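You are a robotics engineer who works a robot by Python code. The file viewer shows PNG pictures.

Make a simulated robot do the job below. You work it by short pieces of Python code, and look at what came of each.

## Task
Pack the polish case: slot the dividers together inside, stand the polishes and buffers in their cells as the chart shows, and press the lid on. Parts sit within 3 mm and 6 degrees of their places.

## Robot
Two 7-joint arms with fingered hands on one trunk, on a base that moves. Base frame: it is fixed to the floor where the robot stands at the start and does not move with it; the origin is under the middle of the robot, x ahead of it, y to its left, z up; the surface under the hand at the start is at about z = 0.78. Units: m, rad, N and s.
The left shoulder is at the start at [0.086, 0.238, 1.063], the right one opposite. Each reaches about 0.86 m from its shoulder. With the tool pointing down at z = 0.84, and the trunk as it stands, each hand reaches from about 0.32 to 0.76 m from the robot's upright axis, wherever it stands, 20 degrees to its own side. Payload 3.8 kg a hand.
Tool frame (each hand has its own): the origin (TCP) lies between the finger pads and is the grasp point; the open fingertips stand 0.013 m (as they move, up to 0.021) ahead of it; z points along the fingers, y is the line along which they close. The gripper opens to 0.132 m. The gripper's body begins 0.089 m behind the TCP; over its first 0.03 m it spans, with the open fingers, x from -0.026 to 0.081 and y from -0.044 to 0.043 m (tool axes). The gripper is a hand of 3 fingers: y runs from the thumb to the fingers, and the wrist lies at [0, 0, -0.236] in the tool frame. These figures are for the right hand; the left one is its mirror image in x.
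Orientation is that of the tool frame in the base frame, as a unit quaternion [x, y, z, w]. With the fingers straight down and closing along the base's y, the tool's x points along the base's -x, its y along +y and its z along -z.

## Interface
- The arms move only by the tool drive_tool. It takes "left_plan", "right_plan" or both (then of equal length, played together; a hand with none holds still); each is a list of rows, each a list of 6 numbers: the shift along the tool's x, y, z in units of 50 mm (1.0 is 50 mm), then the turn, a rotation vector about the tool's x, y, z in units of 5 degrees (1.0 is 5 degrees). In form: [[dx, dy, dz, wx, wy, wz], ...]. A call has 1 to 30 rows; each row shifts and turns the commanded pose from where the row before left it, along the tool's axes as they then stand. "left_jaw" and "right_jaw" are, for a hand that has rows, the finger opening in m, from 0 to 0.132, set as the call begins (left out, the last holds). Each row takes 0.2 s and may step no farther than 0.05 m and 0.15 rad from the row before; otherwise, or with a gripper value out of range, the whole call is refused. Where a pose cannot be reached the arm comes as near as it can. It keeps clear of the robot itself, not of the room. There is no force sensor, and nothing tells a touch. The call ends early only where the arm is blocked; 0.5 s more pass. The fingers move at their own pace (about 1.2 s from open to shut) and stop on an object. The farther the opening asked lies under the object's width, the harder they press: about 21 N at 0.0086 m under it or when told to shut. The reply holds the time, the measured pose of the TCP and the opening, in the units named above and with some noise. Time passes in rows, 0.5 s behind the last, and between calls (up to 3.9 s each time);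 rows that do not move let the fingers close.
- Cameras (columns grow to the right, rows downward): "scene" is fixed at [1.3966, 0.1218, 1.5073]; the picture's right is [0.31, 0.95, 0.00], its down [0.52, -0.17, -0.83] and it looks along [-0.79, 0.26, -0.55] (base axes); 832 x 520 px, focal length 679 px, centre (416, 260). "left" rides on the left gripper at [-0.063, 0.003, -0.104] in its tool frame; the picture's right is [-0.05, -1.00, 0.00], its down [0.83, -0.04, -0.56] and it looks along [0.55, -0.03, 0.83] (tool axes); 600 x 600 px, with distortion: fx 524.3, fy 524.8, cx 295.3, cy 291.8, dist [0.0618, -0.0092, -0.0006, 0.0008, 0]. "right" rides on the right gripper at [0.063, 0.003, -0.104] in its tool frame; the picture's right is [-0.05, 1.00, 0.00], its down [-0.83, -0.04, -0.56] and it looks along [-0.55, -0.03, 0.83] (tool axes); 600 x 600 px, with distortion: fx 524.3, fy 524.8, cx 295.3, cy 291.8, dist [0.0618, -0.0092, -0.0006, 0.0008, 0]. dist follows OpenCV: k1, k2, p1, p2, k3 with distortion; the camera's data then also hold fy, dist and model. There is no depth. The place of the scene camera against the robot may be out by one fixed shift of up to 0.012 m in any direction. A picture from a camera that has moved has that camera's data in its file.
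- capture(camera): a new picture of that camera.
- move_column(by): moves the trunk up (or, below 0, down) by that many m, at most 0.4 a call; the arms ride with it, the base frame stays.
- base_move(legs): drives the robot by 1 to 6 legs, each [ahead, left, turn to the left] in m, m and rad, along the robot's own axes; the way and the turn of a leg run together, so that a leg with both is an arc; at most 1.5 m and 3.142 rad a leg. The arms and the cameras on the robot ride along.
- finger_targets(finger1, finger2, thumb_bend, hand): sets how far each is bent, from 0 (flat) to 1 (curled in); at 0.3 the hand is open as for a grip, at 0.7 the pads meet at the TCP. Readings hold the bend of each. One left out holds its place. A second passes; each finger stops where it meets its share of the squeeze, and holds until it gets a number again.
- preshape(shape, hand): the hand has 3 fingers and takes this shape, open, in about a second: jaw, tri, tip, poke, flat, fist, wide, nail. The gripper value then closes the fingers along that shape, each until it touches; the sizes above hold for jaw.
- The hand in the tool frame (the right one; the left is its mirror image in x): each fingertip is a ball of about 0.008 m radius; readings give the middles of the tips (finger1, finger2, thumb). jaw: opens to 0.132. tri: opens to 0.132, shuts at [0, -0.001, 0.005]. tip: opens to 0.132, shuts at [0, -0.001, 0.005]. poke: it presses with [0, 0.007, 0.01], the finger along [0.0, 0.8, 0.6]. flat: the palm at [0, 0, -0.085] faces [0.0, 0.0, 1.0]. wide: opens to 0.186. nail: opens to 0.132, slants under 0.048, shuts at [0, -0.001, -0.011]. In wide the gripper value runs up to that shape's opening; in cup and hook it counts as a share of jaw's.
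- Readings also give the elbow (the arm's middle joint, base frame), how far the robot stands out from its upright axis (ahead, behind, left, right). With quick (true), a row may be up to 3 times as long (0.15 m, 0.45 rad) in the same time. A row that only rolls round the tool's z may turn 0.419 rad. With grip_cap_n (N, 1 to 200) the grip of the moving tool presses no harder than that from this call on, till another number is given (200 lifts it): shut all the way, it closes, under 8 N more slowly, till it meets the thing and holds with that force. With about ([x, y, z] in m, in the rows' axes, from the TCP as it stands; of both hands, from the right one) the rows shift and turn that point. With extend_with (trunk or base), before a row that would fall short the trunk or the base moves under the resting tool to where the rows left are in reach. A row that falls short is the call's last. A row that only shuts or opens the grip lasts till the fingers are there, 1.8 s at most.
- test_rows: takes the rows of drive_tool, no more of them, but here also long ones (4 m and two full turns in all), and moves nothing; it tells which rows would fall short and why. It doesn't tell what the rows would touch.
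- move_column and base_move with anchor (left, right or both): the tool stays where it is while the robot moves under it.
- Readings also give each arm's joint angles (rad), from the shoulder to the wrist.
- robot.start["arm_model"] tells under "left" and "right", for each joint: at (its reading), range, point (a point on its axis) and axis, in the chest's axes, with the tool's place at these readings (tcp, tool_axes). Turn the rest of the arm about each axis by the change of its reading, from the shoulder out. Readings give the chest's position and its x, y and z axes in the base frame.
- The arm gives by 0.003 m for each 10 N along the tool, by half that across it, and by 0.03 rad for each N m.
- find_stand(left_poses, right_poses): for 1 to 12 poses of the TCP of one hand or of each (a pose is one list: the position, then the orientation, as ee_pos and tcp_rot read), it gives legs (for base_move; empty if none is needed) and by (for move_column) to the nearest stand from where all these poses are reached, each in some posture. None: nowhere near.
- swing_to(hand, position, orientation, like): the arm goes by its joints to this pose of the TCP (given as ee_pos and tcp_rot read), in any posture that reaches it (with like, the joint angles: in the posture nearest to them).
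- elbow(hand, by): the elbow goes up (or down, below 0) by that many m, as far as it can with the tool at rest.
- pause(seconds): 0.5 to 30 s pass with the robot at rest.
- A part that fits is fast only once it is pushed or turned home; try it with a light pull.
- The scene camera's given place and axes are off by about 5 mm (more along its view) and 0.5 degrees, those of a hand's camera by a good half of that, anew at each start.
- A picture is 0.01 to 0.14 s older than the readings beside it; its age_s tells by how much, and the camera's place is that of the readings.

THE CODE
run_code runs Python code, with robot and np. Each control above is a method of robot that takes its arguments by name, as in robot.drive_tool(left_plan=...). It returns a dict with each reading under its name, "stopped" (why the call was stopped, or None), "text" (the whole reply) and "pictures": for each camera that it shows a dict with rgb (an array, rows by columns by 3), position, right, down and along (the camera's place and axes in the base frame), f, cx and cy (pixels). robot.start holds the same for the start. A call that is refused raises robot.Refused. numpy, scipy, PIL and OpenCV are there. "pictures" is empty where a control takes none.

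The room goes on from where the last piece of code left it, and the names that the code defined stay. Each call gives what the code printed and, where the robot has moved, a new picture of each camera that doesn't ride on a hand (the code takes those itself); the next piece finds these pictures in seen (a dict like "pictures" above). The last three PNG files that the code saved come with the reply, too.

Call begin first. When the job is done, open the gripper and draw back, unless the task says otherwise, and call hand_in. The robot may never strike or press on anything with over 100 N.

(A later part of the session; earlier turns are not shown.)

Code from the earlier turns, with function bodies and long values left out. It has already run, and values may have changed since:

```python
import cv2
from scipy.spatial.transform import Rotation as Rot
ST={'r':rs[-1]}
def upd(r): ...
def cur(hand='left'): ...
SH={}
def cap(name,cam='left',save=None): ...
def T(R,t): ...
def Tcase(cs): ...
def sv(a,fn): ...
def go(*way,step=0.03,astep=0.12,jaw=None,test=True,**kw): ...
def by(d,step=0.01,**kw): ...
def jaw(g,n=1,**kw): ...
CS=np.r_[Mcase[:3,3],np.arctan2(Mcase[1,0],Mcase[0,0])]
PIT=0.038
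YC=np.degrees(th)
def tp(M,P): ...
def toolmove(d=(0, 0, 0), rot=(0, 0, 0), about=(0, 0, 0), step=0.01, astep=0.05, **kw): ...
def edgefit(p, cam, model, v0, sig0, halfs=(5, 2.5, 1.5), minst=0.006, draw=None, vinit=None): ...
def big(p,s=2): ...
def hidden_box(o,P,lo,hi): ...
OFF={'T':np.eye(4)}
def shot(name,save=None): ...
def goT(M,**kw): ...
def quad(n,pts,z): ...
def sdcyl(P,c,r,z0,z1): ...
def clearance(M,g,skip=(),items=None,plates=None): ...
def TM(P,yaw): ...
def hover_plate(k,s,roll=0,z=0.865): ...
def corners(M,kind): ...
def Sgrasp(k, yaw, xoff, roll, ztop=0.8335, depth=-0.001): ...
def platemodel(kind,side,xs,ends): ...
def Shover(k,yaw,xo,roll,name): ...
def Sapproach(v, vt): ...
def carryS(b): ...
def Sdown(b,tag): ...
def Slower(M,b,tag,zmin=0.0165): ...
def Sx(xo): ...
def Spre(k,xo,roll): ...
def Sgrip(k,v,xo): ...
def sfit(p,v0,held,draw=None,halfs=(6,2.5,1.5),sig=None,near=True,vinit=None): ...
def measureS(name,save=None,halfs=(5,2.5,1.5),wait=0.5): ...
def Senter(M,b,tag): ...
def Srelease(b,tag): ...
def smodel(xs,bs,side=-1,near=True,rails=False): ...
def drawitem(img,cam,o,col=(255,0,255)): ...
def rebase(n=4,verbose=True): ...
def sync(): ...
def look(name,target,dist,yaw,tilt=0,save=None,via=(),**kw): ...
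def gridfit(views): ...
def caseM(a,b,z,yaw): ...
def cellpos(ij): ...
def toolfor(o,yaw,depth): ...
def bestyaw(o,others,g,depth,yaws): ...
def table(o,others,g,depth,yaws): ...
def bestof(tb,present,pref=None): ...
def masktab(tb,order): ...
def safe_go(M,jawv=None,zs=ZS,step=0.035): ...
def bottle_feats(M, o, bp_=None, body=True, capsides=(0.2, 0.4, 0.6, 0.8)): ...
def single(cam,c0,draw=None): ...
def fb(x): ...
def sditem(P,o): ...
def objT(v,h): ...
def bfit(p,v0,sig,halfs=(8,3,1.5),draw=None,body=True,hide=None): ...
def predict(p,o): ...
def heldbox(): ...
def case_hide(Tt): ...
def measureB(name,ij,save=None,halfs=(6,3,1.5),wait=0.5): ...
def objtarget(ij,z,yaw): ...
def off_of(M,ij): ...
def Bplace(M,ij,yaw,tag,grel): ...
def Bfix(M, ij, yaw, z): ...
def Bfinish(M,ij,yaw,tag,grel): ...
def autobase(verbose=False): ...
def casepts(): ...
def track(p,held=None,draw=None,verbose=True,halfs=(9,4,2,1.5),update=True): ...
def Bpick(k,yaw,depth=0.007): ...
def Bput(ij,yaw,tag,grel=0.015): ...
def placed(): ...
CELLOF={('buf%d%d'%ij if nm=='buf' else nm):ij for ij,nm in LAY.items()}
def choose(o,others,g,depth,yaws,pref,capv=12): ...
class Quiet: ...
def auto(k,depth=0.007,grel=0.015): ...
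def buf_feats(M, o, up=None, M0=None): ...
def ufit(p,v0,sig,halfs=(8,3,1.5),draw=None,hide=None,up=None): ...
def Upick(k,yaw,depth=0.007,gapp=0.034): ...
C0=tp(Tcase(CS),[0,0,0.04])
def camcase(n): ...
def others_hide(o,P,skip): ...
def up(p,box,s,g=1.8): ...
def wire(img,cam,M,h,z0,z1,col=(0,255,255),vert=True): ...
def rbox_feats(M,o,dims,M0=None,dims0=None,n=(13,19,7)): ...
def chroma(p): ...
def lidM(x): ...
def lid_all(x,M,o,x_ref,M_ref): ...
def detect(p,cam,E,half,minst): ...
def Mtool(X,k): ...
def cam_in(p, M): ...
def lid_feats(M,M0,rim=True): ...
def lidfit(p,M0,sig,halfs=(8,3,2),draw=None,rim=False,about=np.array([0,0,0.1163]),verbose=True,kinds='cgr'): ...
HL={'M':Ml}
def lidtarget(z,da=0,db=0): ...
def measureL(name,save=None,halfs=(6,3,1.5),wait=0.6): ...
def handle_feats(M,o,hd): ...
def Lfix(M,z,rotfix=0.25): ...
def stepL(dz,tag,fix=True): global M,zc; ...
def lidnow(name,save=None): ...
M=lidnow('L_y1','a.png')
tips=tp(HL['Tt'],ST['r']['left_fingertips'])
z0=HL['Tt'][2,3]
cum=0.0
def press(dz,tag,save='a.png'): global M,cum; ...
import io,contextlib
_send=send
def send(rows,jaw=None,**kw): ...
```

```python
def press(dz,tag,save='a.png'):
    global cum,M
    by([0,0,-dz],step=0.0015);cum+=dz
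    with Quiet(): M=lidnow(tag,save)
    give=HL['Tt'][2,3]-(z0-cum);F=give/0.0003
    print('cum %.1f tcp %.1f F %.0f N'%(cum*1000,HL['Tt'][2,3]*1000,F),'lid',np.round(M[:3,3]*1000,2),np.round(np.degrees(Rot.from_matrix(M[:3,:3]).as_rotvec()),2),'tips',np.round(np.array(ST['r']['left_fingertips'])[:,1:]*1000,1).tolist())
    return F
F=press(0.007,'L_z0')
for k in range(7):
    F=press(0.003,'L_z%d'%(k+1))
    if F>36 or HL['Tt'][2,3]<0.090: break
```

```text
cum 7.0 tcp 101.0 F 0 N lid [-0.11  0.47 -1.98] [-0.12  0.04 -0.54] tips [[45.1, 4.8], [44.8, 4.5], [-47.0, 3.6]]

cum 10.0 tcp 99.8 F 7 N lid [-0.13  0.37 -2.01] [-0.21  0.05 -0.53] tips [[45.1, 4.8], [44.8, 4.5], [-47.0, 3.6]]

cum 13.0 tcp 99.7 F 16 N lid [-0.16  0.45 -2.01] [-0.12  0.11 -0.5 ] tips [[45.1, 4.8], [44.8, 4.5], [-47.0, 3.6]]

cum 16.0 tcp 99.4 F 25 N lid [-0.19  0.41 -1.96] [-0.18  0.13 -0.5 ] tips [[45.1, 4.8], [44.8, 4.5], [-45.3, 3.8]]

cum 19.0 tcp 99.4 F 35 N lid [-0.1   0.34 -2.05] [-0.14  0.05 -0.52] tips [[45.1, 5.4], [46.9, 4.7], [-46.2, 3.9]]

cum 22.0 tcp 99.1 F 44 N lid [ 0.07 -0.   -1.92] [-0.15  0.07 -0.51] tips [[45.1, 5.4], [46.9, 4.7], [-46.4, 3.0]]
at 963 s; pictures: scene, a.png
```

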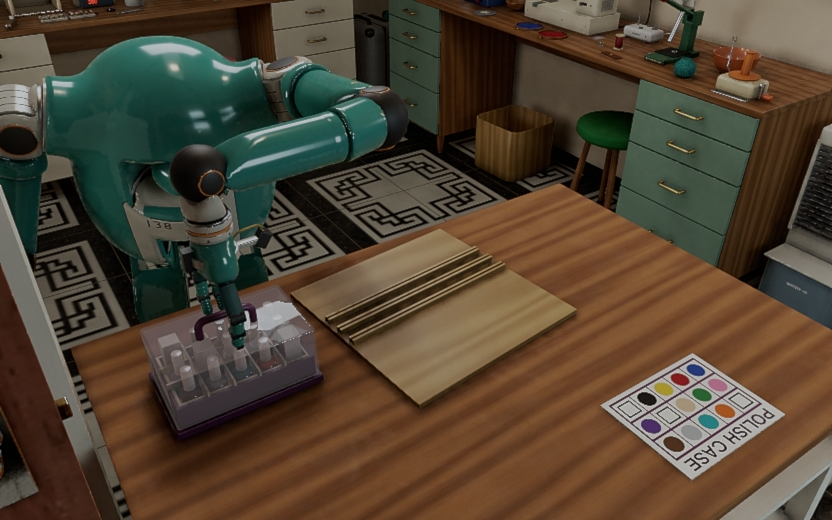

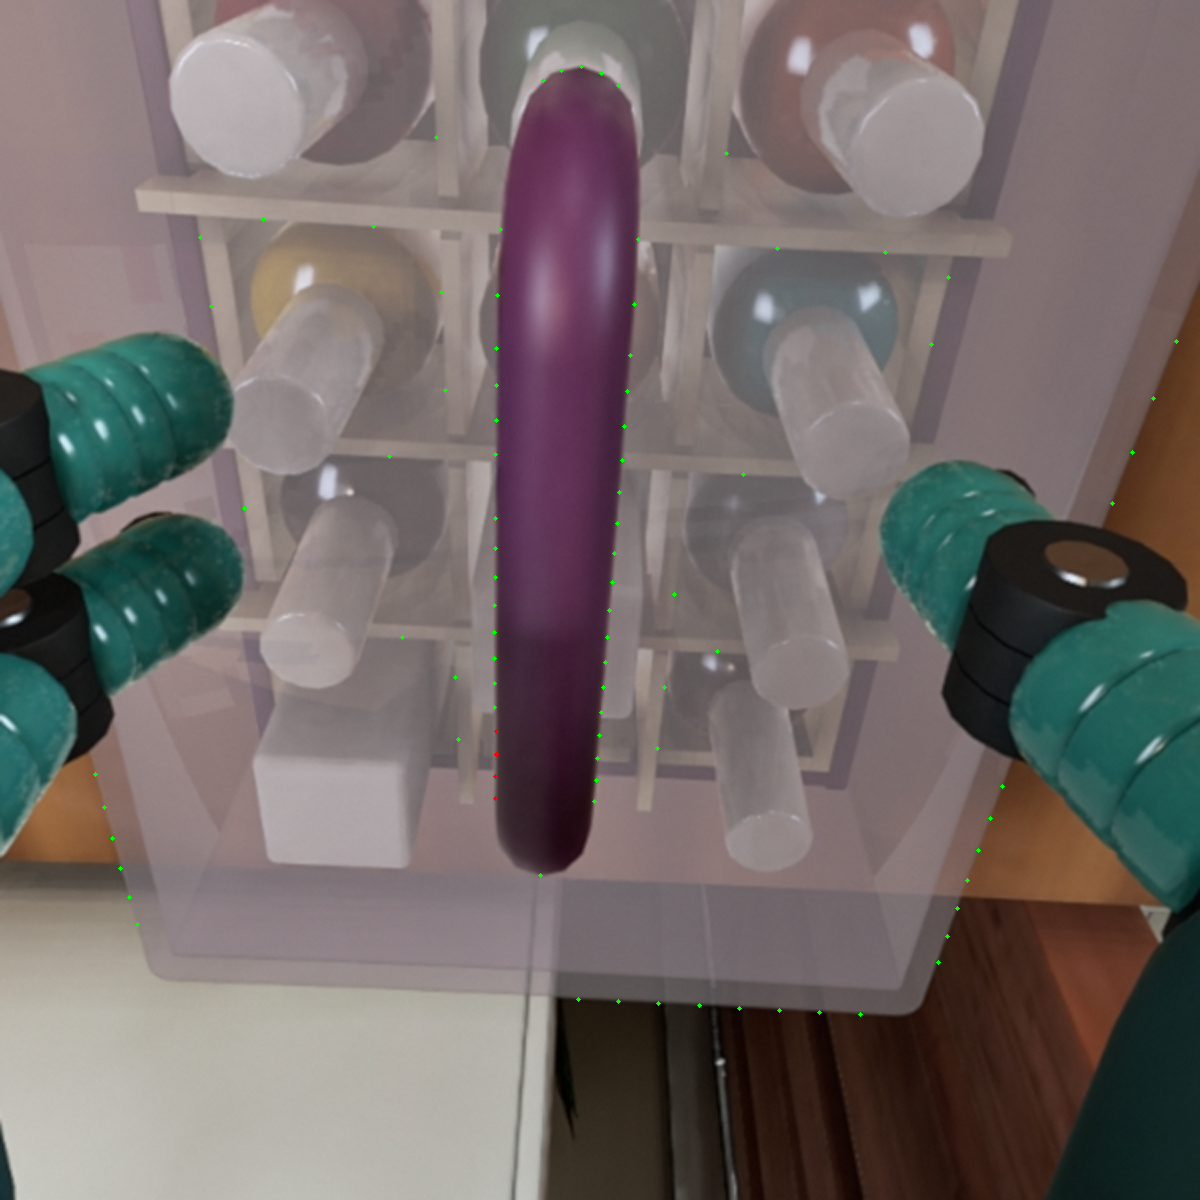

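```python
upd(robot.pause(seconds=1.0))
by([0,0,cum],step=0.003);M=lidnow('L_a0')
jaw(0.035,n=2)
goT(caseM(0.0004,0,0.1163-0.0019+0.002,90),step=0.005,astep=0.02,test=False);M=lidnow('L_a1')
bar=tp(HL['M'],[0,0,0.1163]);print(bar)
if abs(bar[1]-0.0004)>0.0006: toolmove([0,bar[1]-0.0004,0],step=0.002);M=lidnow('L_a1b')
jaw(0.0,n=3,grip_cap_n=18);M=lidnow('L_a2','a.png');print(ST['r']['left_finger_gap'])
z0=HL['Tt'][2,3];cum=0.0
for k in range(4):
    F=press(-0.001,'L_b%d'%k)
    if M[2,3]>-0.0008: break
```

```text
track d [-1.  -0.5 -0.7] [-1.  0.  2.] n 24 / 32 med 0.10 out 1 sd [0.2  0.24 0.13]
lid bar [-0.46  0.82 -7.04] rim [ -0.43   1.27 109.26] rot [-0.22  0.02  0.49] {np.str_('g'): (45, 0.14), np.str_('c'): (25, 0.2)} sd [0.  0.  0.1 0.9 0.8 0.6]
LID [ 0.12 -0.04 -1.94] [-0.15  0.05 -0.54] tcp [  1.1  -0.2 107.3]
track d [-0.9 -0.1 -0.4] [-1.  0.  2.] n 16 / 27 med 0.13 out 1 sd [0.28 0.31 0.16]
lid bar [-0.   -0.06  1.89] rim [ -0.04   0.34 118.19] rot [-0.2  -0.02  0.47] {np.str_('g'): (45, 0.12), np.str_('c'): (24, 0.09)} sd [0.  0.1 0.1 0.9 0.7 0.6]
LID [ 0.11  0.08 -1.73] [-0.11  0.   -0.53] tcp [  0.1   0.3 116.5]
[-0.     -0.0001  0.0019]
track d [-0.4 -0.7 -0.4] [-0.  0.  2.] n 15 / 19 med 0.09 out 1 sd [0.28 0.3  0.15]
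lid bar [-0.04  0.18  1.13] rim [ -0.1    0.54 117.42] rot [-0.17 -0.03  0.47] {np.str_('g'): (30, 0.18), np.str_('c'): (22, 0.09)} sd [0.  0.1 0.1 0.9 0.7 0.8]
LID [ 0.13  0.1  -1.75] [-0.09 -0.03 -0.52] tcp [  0.3   0.2 115.7]
0.0077

cum -1.0 tcp 116.0 F -2 N lid [ 0.11  0.08 -1.73] [-0.11  0.01 -0.49] tips [[11.4, 4.9], [11.5, 4.4], [-11.9, 3.3]]

cum -2.0 tcp 116.1 F -5 N lid [ 0.12  0.09 -1.74] [-0.1  -0.08 -0.5 ] tips [[11.4, 4.9], [11.5, 4.4], [-11.9, 3.3]]

cum -3.0 tcp 116.4 F -8 N lid [ 0.1   0.09 -1.7 ] [-0.12  0.02 -0.52] tips [[11.4, 4.9], [11.5, 4.4], [-11.9, 3.3]]

cum -4.0 tcp 116.7 F -10 N lid [ 0.08  0.05 -1.72] [-0.16  0.08 -0.55] tips [[12.7, 4.7], [11.5, 4.4], [-11.9, 3.3]]
at 975 s; pictures: scene, a.png
```

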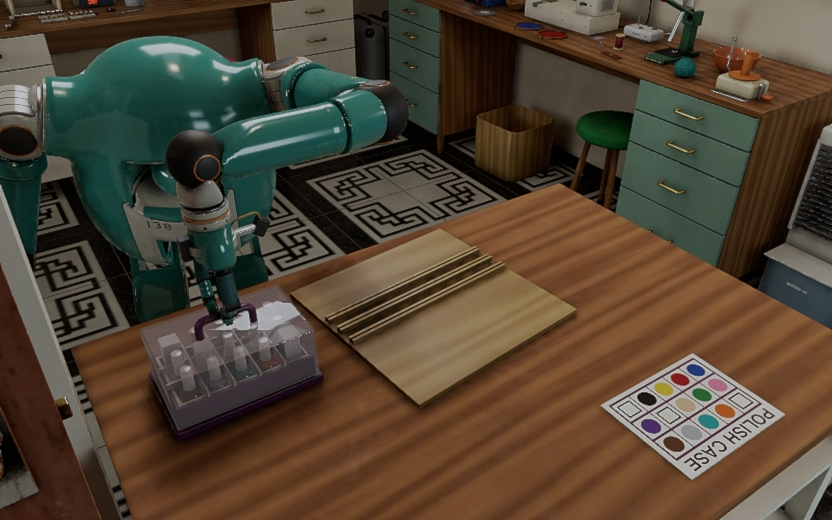

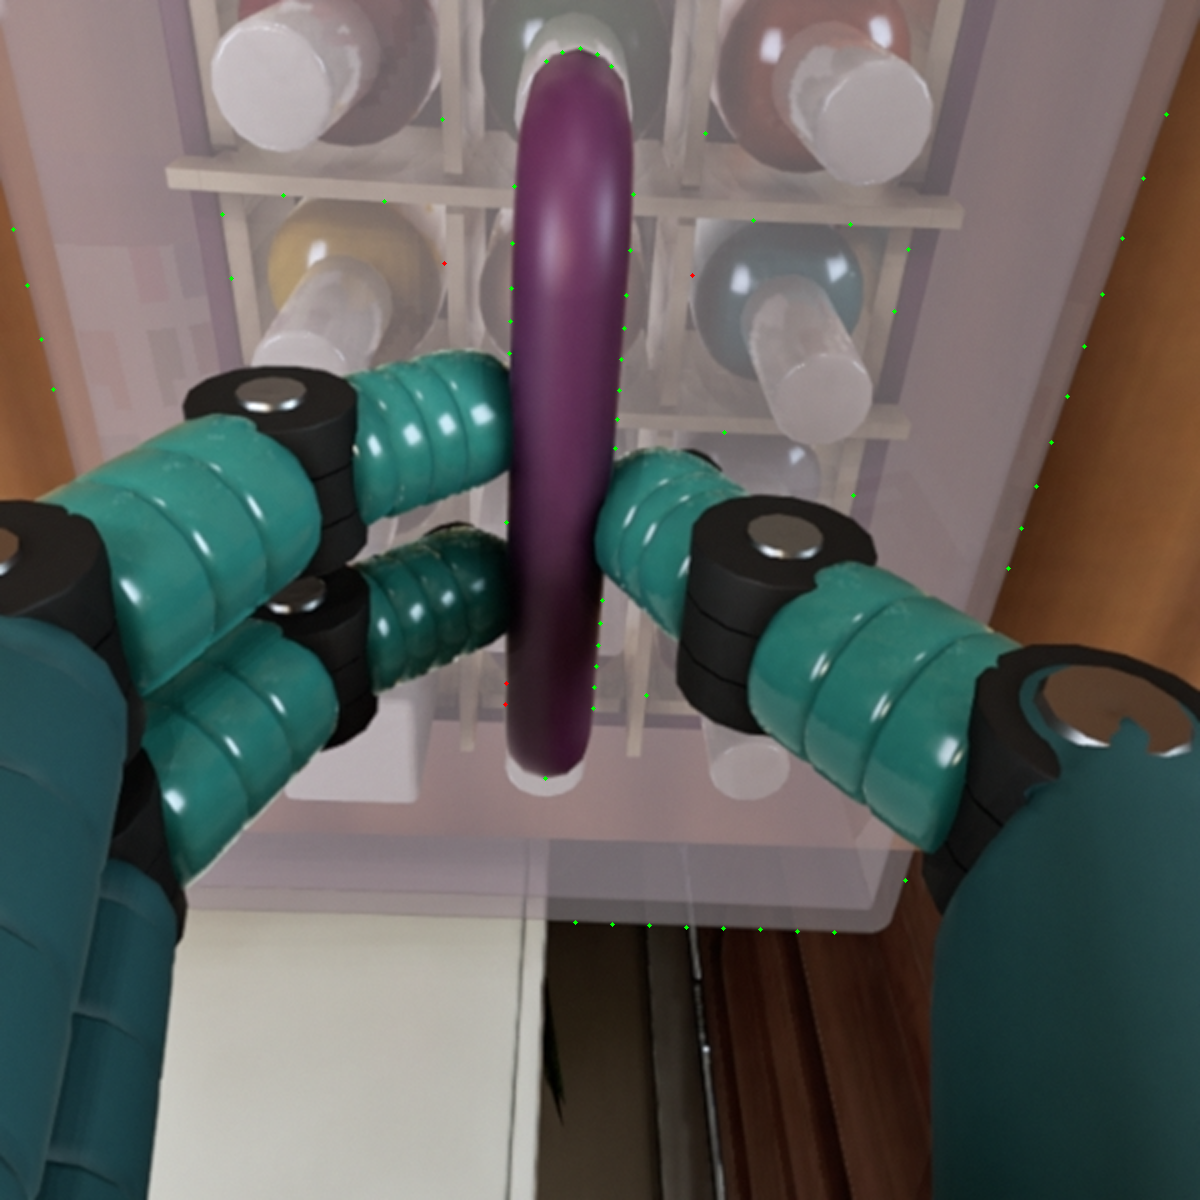

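```python
by([0,0,-0.0038],step=0.001);jaw(0.05,n=3);by([0,0,0.02],step=0.005);by([0,0,0.04],step=0.015)
M=lidnow('L_c0')
jaw(0.132,n=2);autobase()
VW={}
for n,yaw,tilt,dist in (('g1',YC+165,0,0.34),('g2',YC+90,-8,0.33),('g4',YC,-25,0.33)):
    p=look(n,C0,dist,yaw,tilt,zmin=0.96);img=big(p)
    VW[n]=track(p,[(np.linalg.inv(np.linalg.inv(Tcase(CS))@OFF['T']@p['cmd']),[-0.008,-0.048,0.086],[0.008,0.048,0.124])],draw=img)
    Ml=lidfit(p,np.linalg.inv(VW[n])@T(np.eye(3),[0,0,-0.0018]),[0.002,0.002,0.002,0.02,0.02,0.02],halfs=(4,2),verbose=False);M=VW[n]@Ml
    print(n,'lid',np.round(M[:3,3]*1000,2),np.round(np.degrees(Rot.from_matrix(M[:3,:3]).as_rotvec()),2))
    sv(big(p),n+'.png')
CC={n:camcase(n) for n in VW}
for k,ij in CELLOF.items():
    c=np.array([(ij[0]-1)*PIT,(2-ij[1])*PIT,0]);res=[]
    for n,cam in CC.items():
        oc_=cam['position']
        fe=(lambda v:buf_feats(T(Rot.from_euler('z',v[2]).as_matrix(),c+[v[0],v[1],0]),oc_,M0=T(np.eye(3),c))) if k.startswith('buf') else (lambda v:bottle_feats(T(np.eye(3),c+[v[0],v[1],0]),oc_,body=False))
        P=np.array([e[0] for e in fe(np.zeros(3))]);hid=others_hide(oc_,P,tuple(ij))|hidden_box(oc_,P,[-0.008,-0.048,0.086],[0.008,0.048,0.124])
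        if (~hid).sum()<8: continue
        model=lambda v:[e if not h else e[:4]+(0,)+e[5:] for e,h in zip(fe(v),hid)]
        try: v,info=edgefit(cam,cam,model,np.zeros(3),[0.002,0.002,0.05],halfs=(4,2,1.5),minst=0.003);res.append(v*[1000,1000,57.3])
        except Exception as e: pass
    res=np.array(res);print('%-7s'%k,len(res),np.round(np.median(res,0),2),'spread',np.round(np.ptp(res,axis=0),2))
```

```text
track d [-0.5 -0.5  0.4] [ 0. -1.  2.] n 25 / 35 med 0.06 out 0 sd [0.37 0.49 0.17]
lid bar [-0.2  -0.58 61.49] rim [  0.42  -0.98 177.79] rot [0.2  0.3  0.55] {np.str_('g'): (40, 0.06), np.str_('c'): (28, 0.08)} sd [0.  0.2 0.1 1.7 0.9 1. ]
LID [ 0.16  0.33 -0.97] [-0.23 -0.04 -0.57] tcp [ -0.3   0.5 176.8]
track d [ 0.5 -1.1 -0.7] [3. 1. 0.] n 38 / 39 med 0.05 out 0 sd [0.57 0.57 0.39]
g1 lid [-0.91  0.36 -0.86] [ 0.05 -0.19 -0.47]
track d [-0.9 -0.  -0.4] [-2.  1. -0.] n 44 / 55 med 0.08 out 1 sd [0.3  0.6  0.33]
g2 lid [ 0.15  0.97 -0.43] [ 0.05 -0.11 -0.54]
track d [-1.1  0.1 -0.7] [-1. -1.  2.] n 49 / 57 med 0.09 out 2 sd [0.48 0.59 0.41]
g4 lid [ 0.68 -0.07 -0.17] [-0.17 -0.08 -0.52]
blue    3 [-0.93  0.66  0.  ] spread [0.48 0.27 0.  ]
red     3 [0.29 0.08 0.  ] spread [0.36 0.28 0.  ]
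yellow  3 [-0.27 -0.17  0.  ] spread [0.38 0.29 0.  ]
black   3 [-0.02  0.18  0.  ] spread [0.47 0.37 0.  ]
buf04   3 [ 0.29  0.49 -0.7 ] spread [1.27 0.87 0.58]
pink    3 [-0.02 -0.03  0.  ] spread [0.44 0.25 0.  ]
green   1 [-1.5  -0.93  0.  ] spread [0. 0. 0.]
beige   1 [-0.81 -1.2   0.  ] spread [0. 0. 0.]
buf13   2 [-0.77  0.4   0.13] spread [0.85 0.76 1.6 ]
purple  2 [-0.77  0.03  0.  ] spread [0.47 0.21 0.  ]
buf20   3 [-0.45  0.33 -0.05] spread [1.22 0.82 0.96]
orange  2 [ 0.21 -0.22  0.  ] spread [0.21 0.2  0.  ]
teal    2 [0.47 0.28 0.  ] spread [0.08 0.31 0.  ]
grey    2 [-0.44  0.47  0.  ] spread [0.18 0.34 0.  ]
brown   3 [-0.03  0.89  0.  ] spread [0.49 0.58 0.  ]
at 992 s; pictures: scene, g1.png, g2.png, g4.png
```

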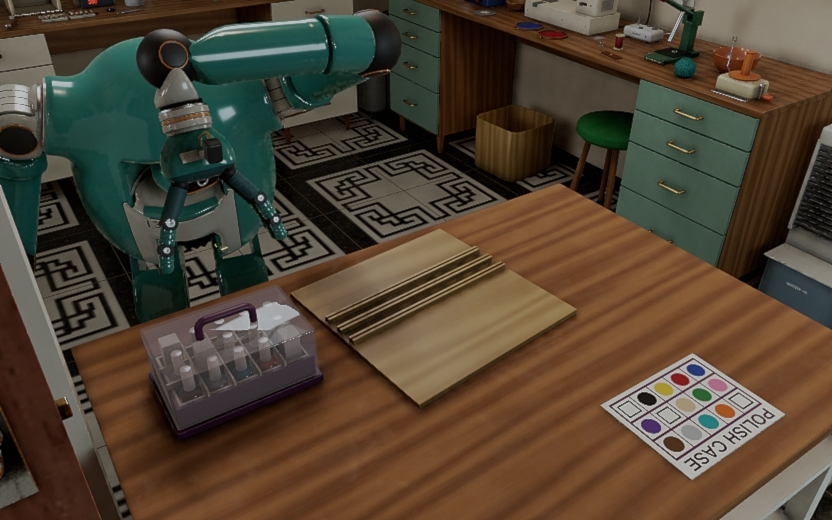

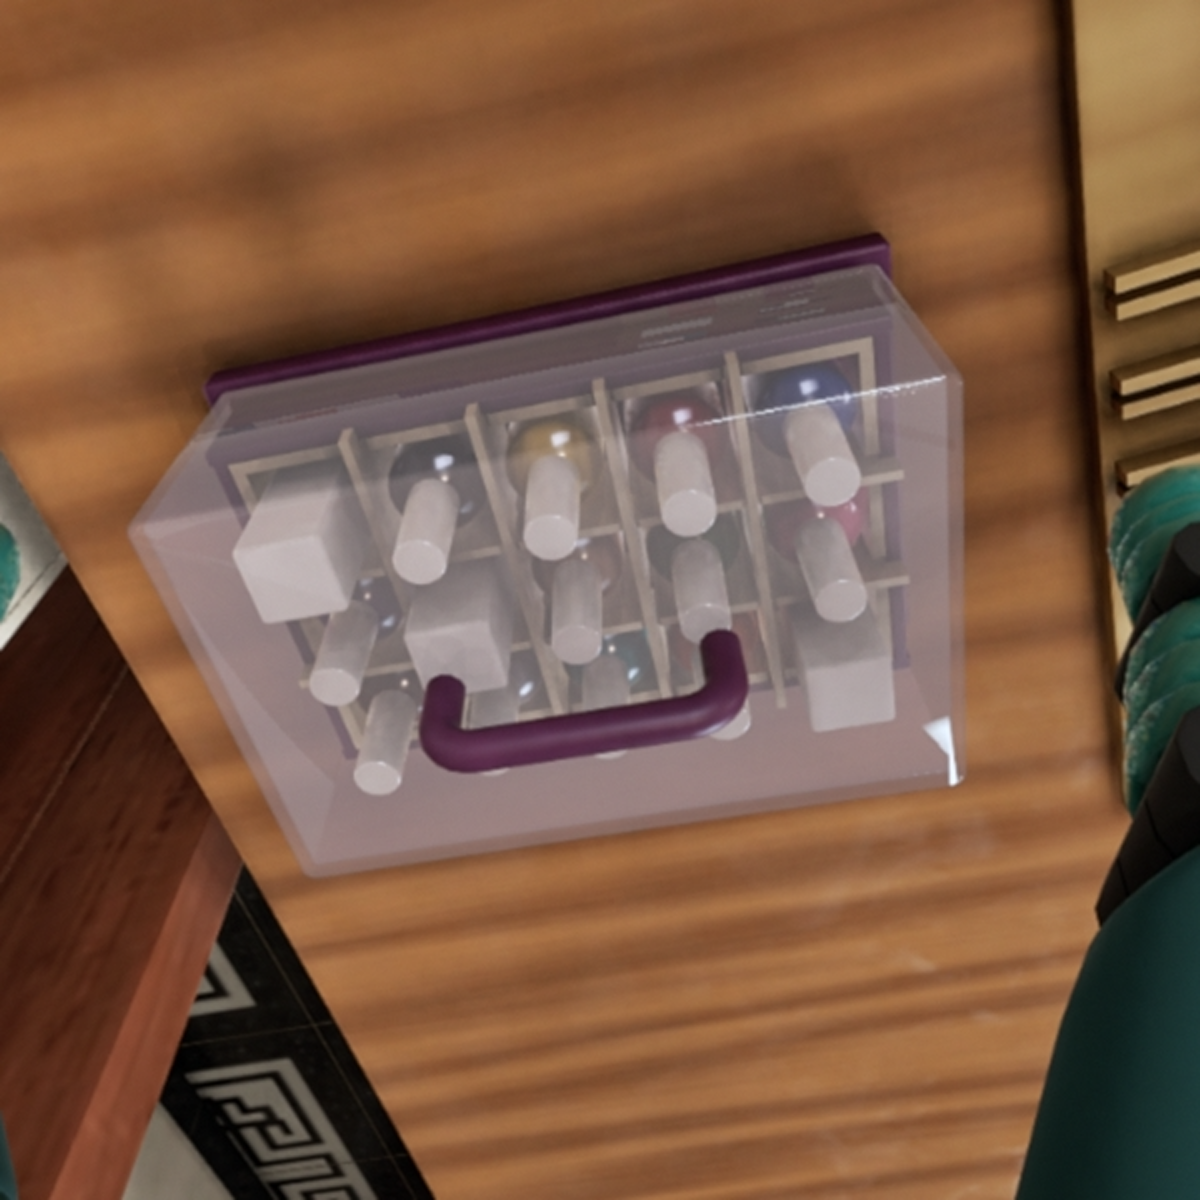

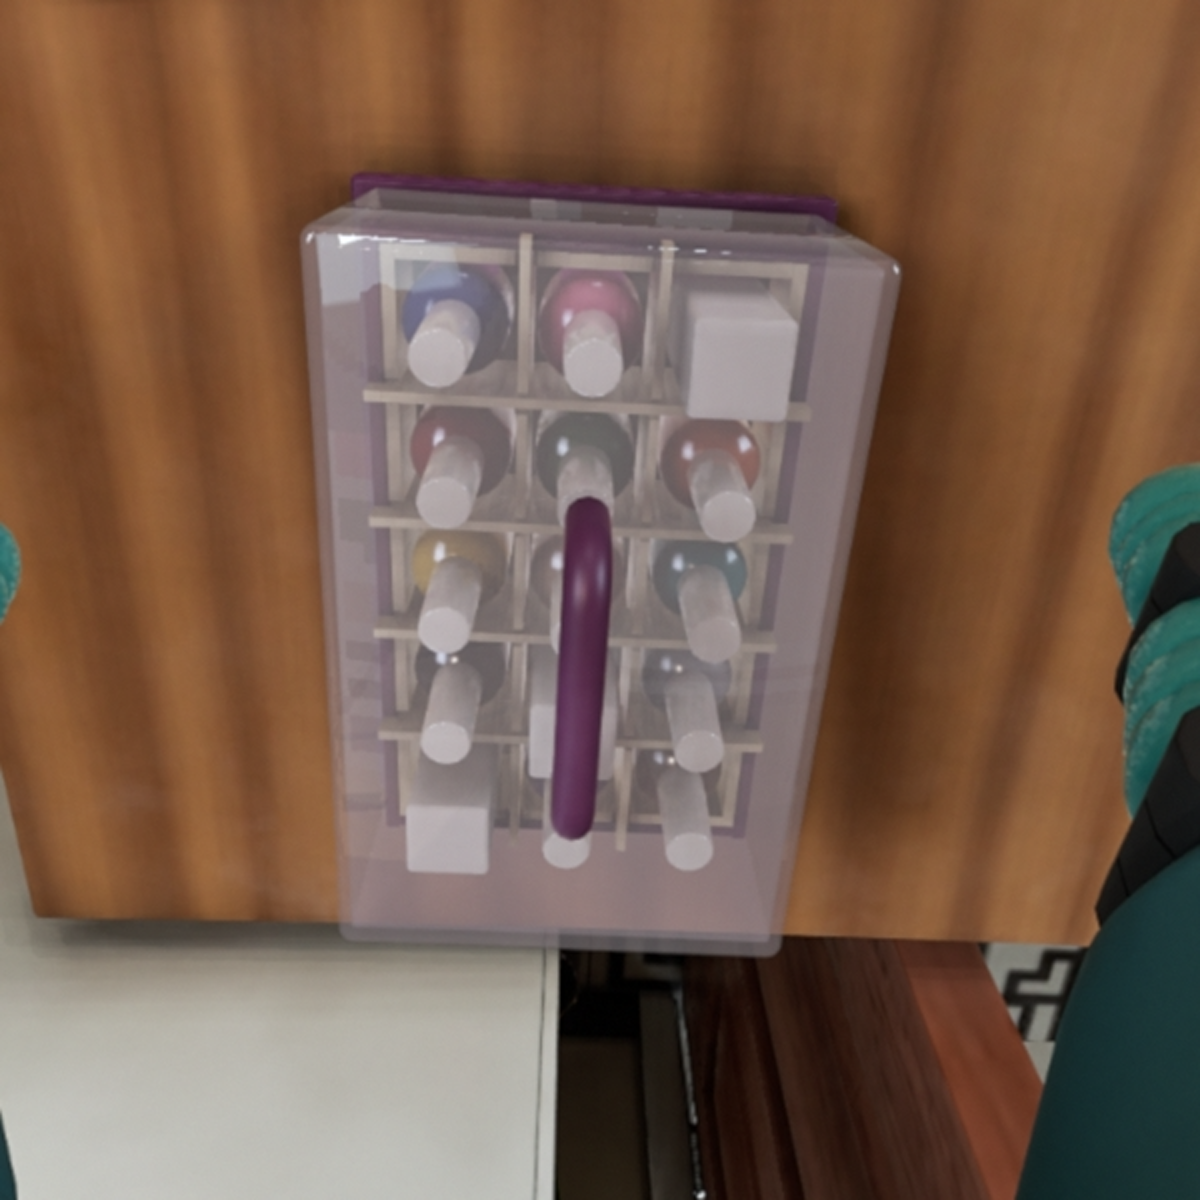

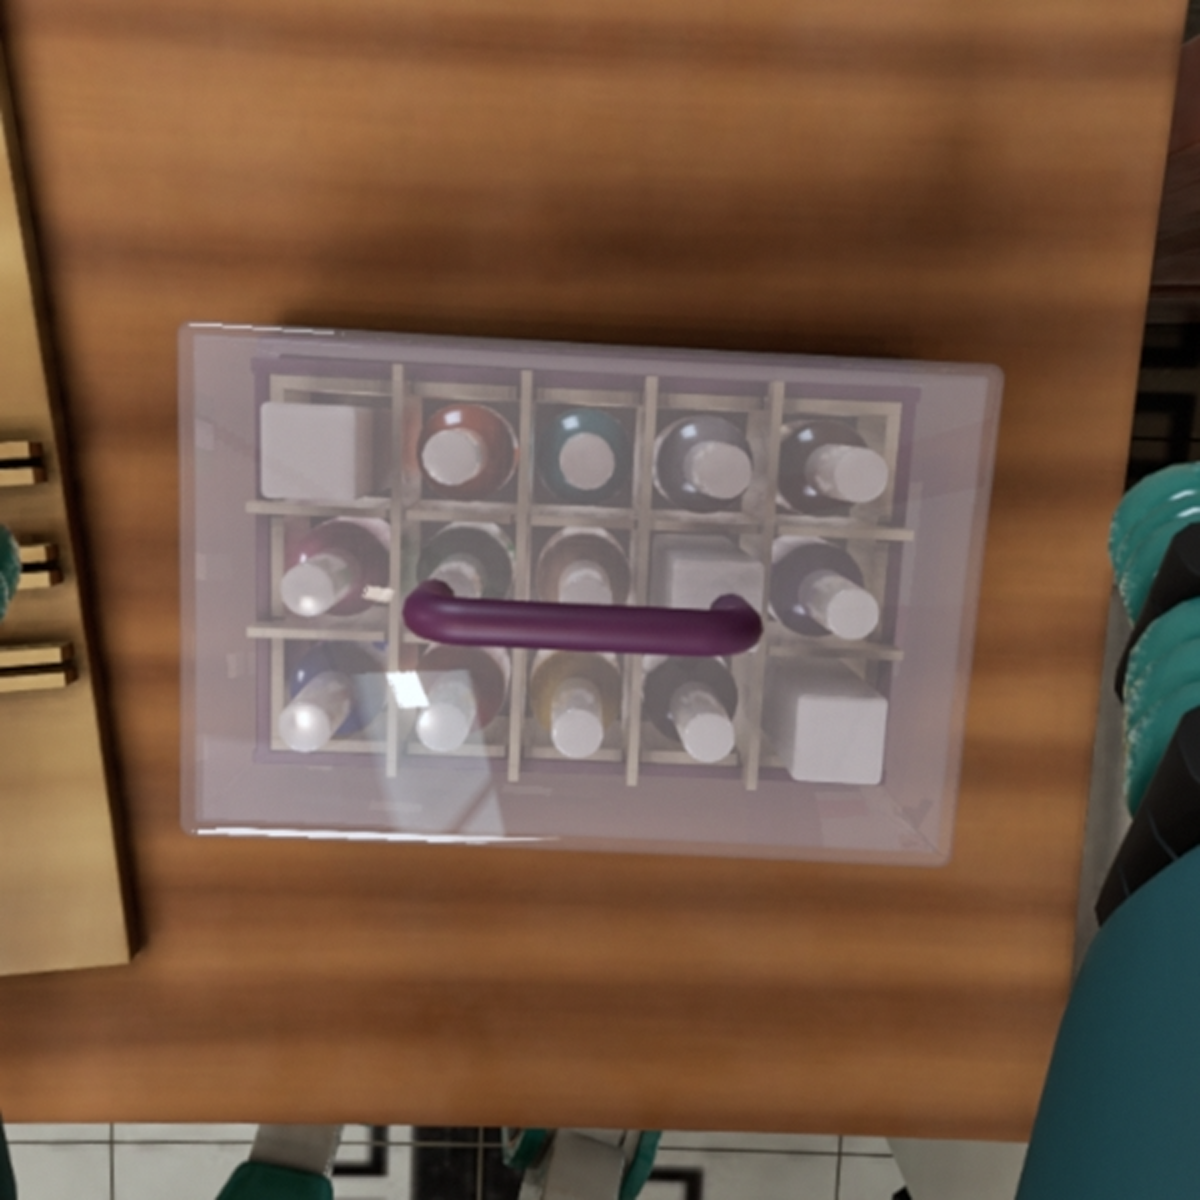

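```python
go((np.array([0.42,0.34,1.03]),30),step=0.03);upd(robot.pause(seconds=2.0))
s=cap('sc_end','scene');box=(125,270,340,450)
a=up(s,box,5,1.5);sv(a,'a.png')
g=lambda q:cv2.cvtColor(q['rgb'],cv2.COLOR_RGB2GRAY).astype(np.float32)
for nm,(x0_,y0_,x1_,y1_) in (('handle',(190,300,262,345)),('base',(165,385,325,442))):
    print(nm,cv2.phaseCorrelate(g(SH['sc_fist'])[y0_:y1_,x0_:x1_],g(s)[y0_:y1_,x0_:x1_],cv2.createHanningWindow((x1_-x0_,y1_-y0_),cv2.CV_32F)))
print(ST['r']['left_finger_gap'],cur()[0])
```

```text
handle ((-0.07724561887511783, 0.5529797195379516), 0.9725093143957633)
base ((0.0009678714717011871, 0.108900415465353), 0.8524557071924209)
0.1319 [0.4188 0.3383 1.0296]
at 997 s; pictures: scene, a.png
```

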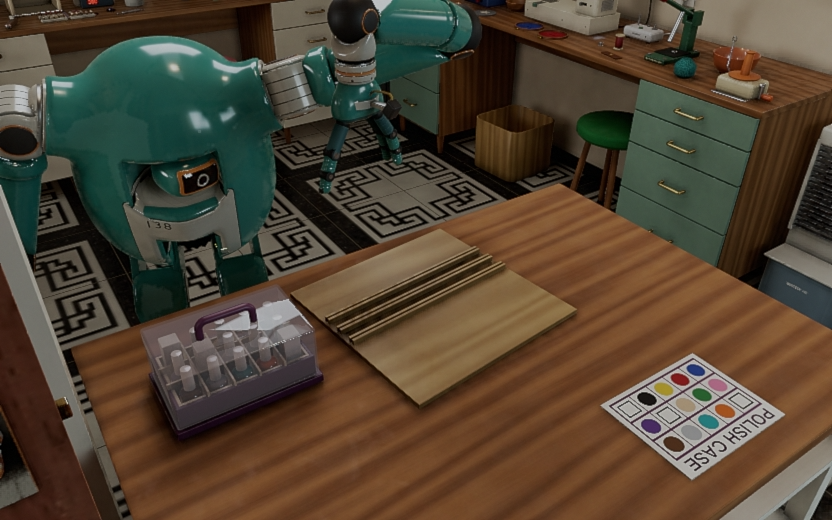

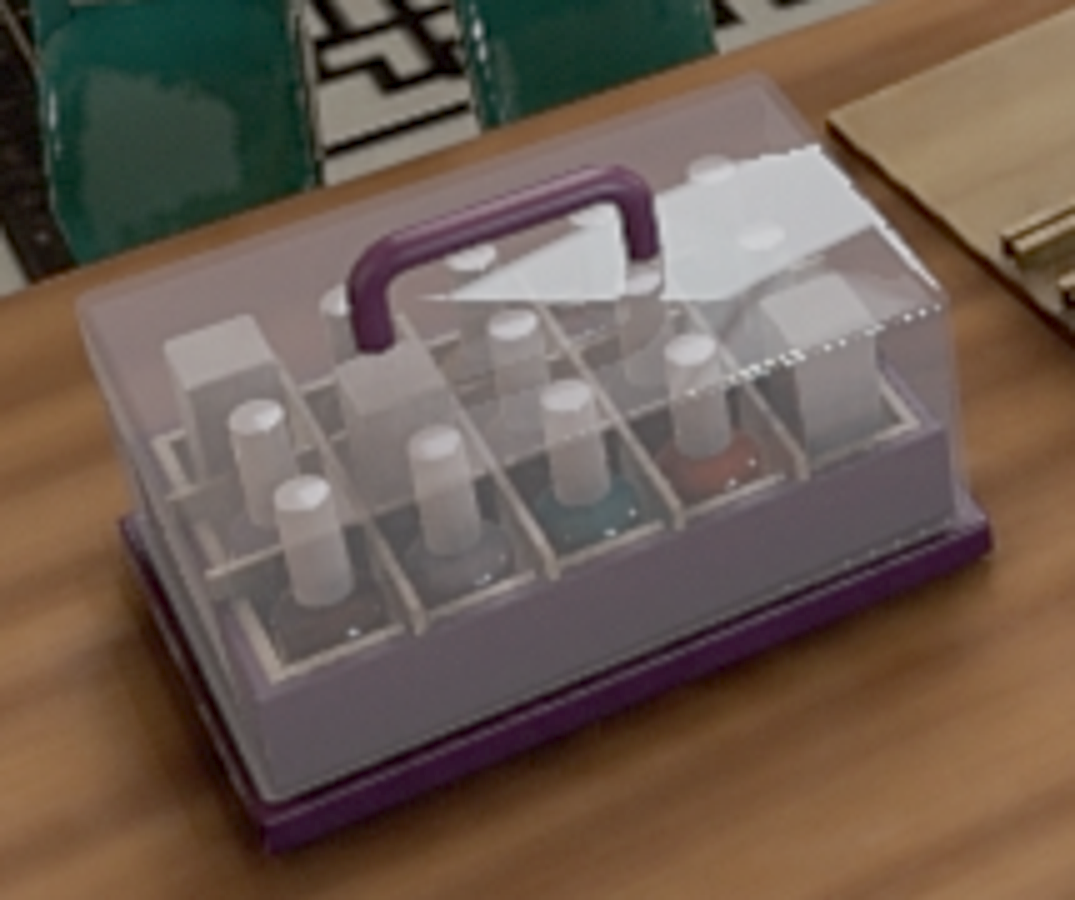

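Request:
hand_in()

```text
Handed in.
```

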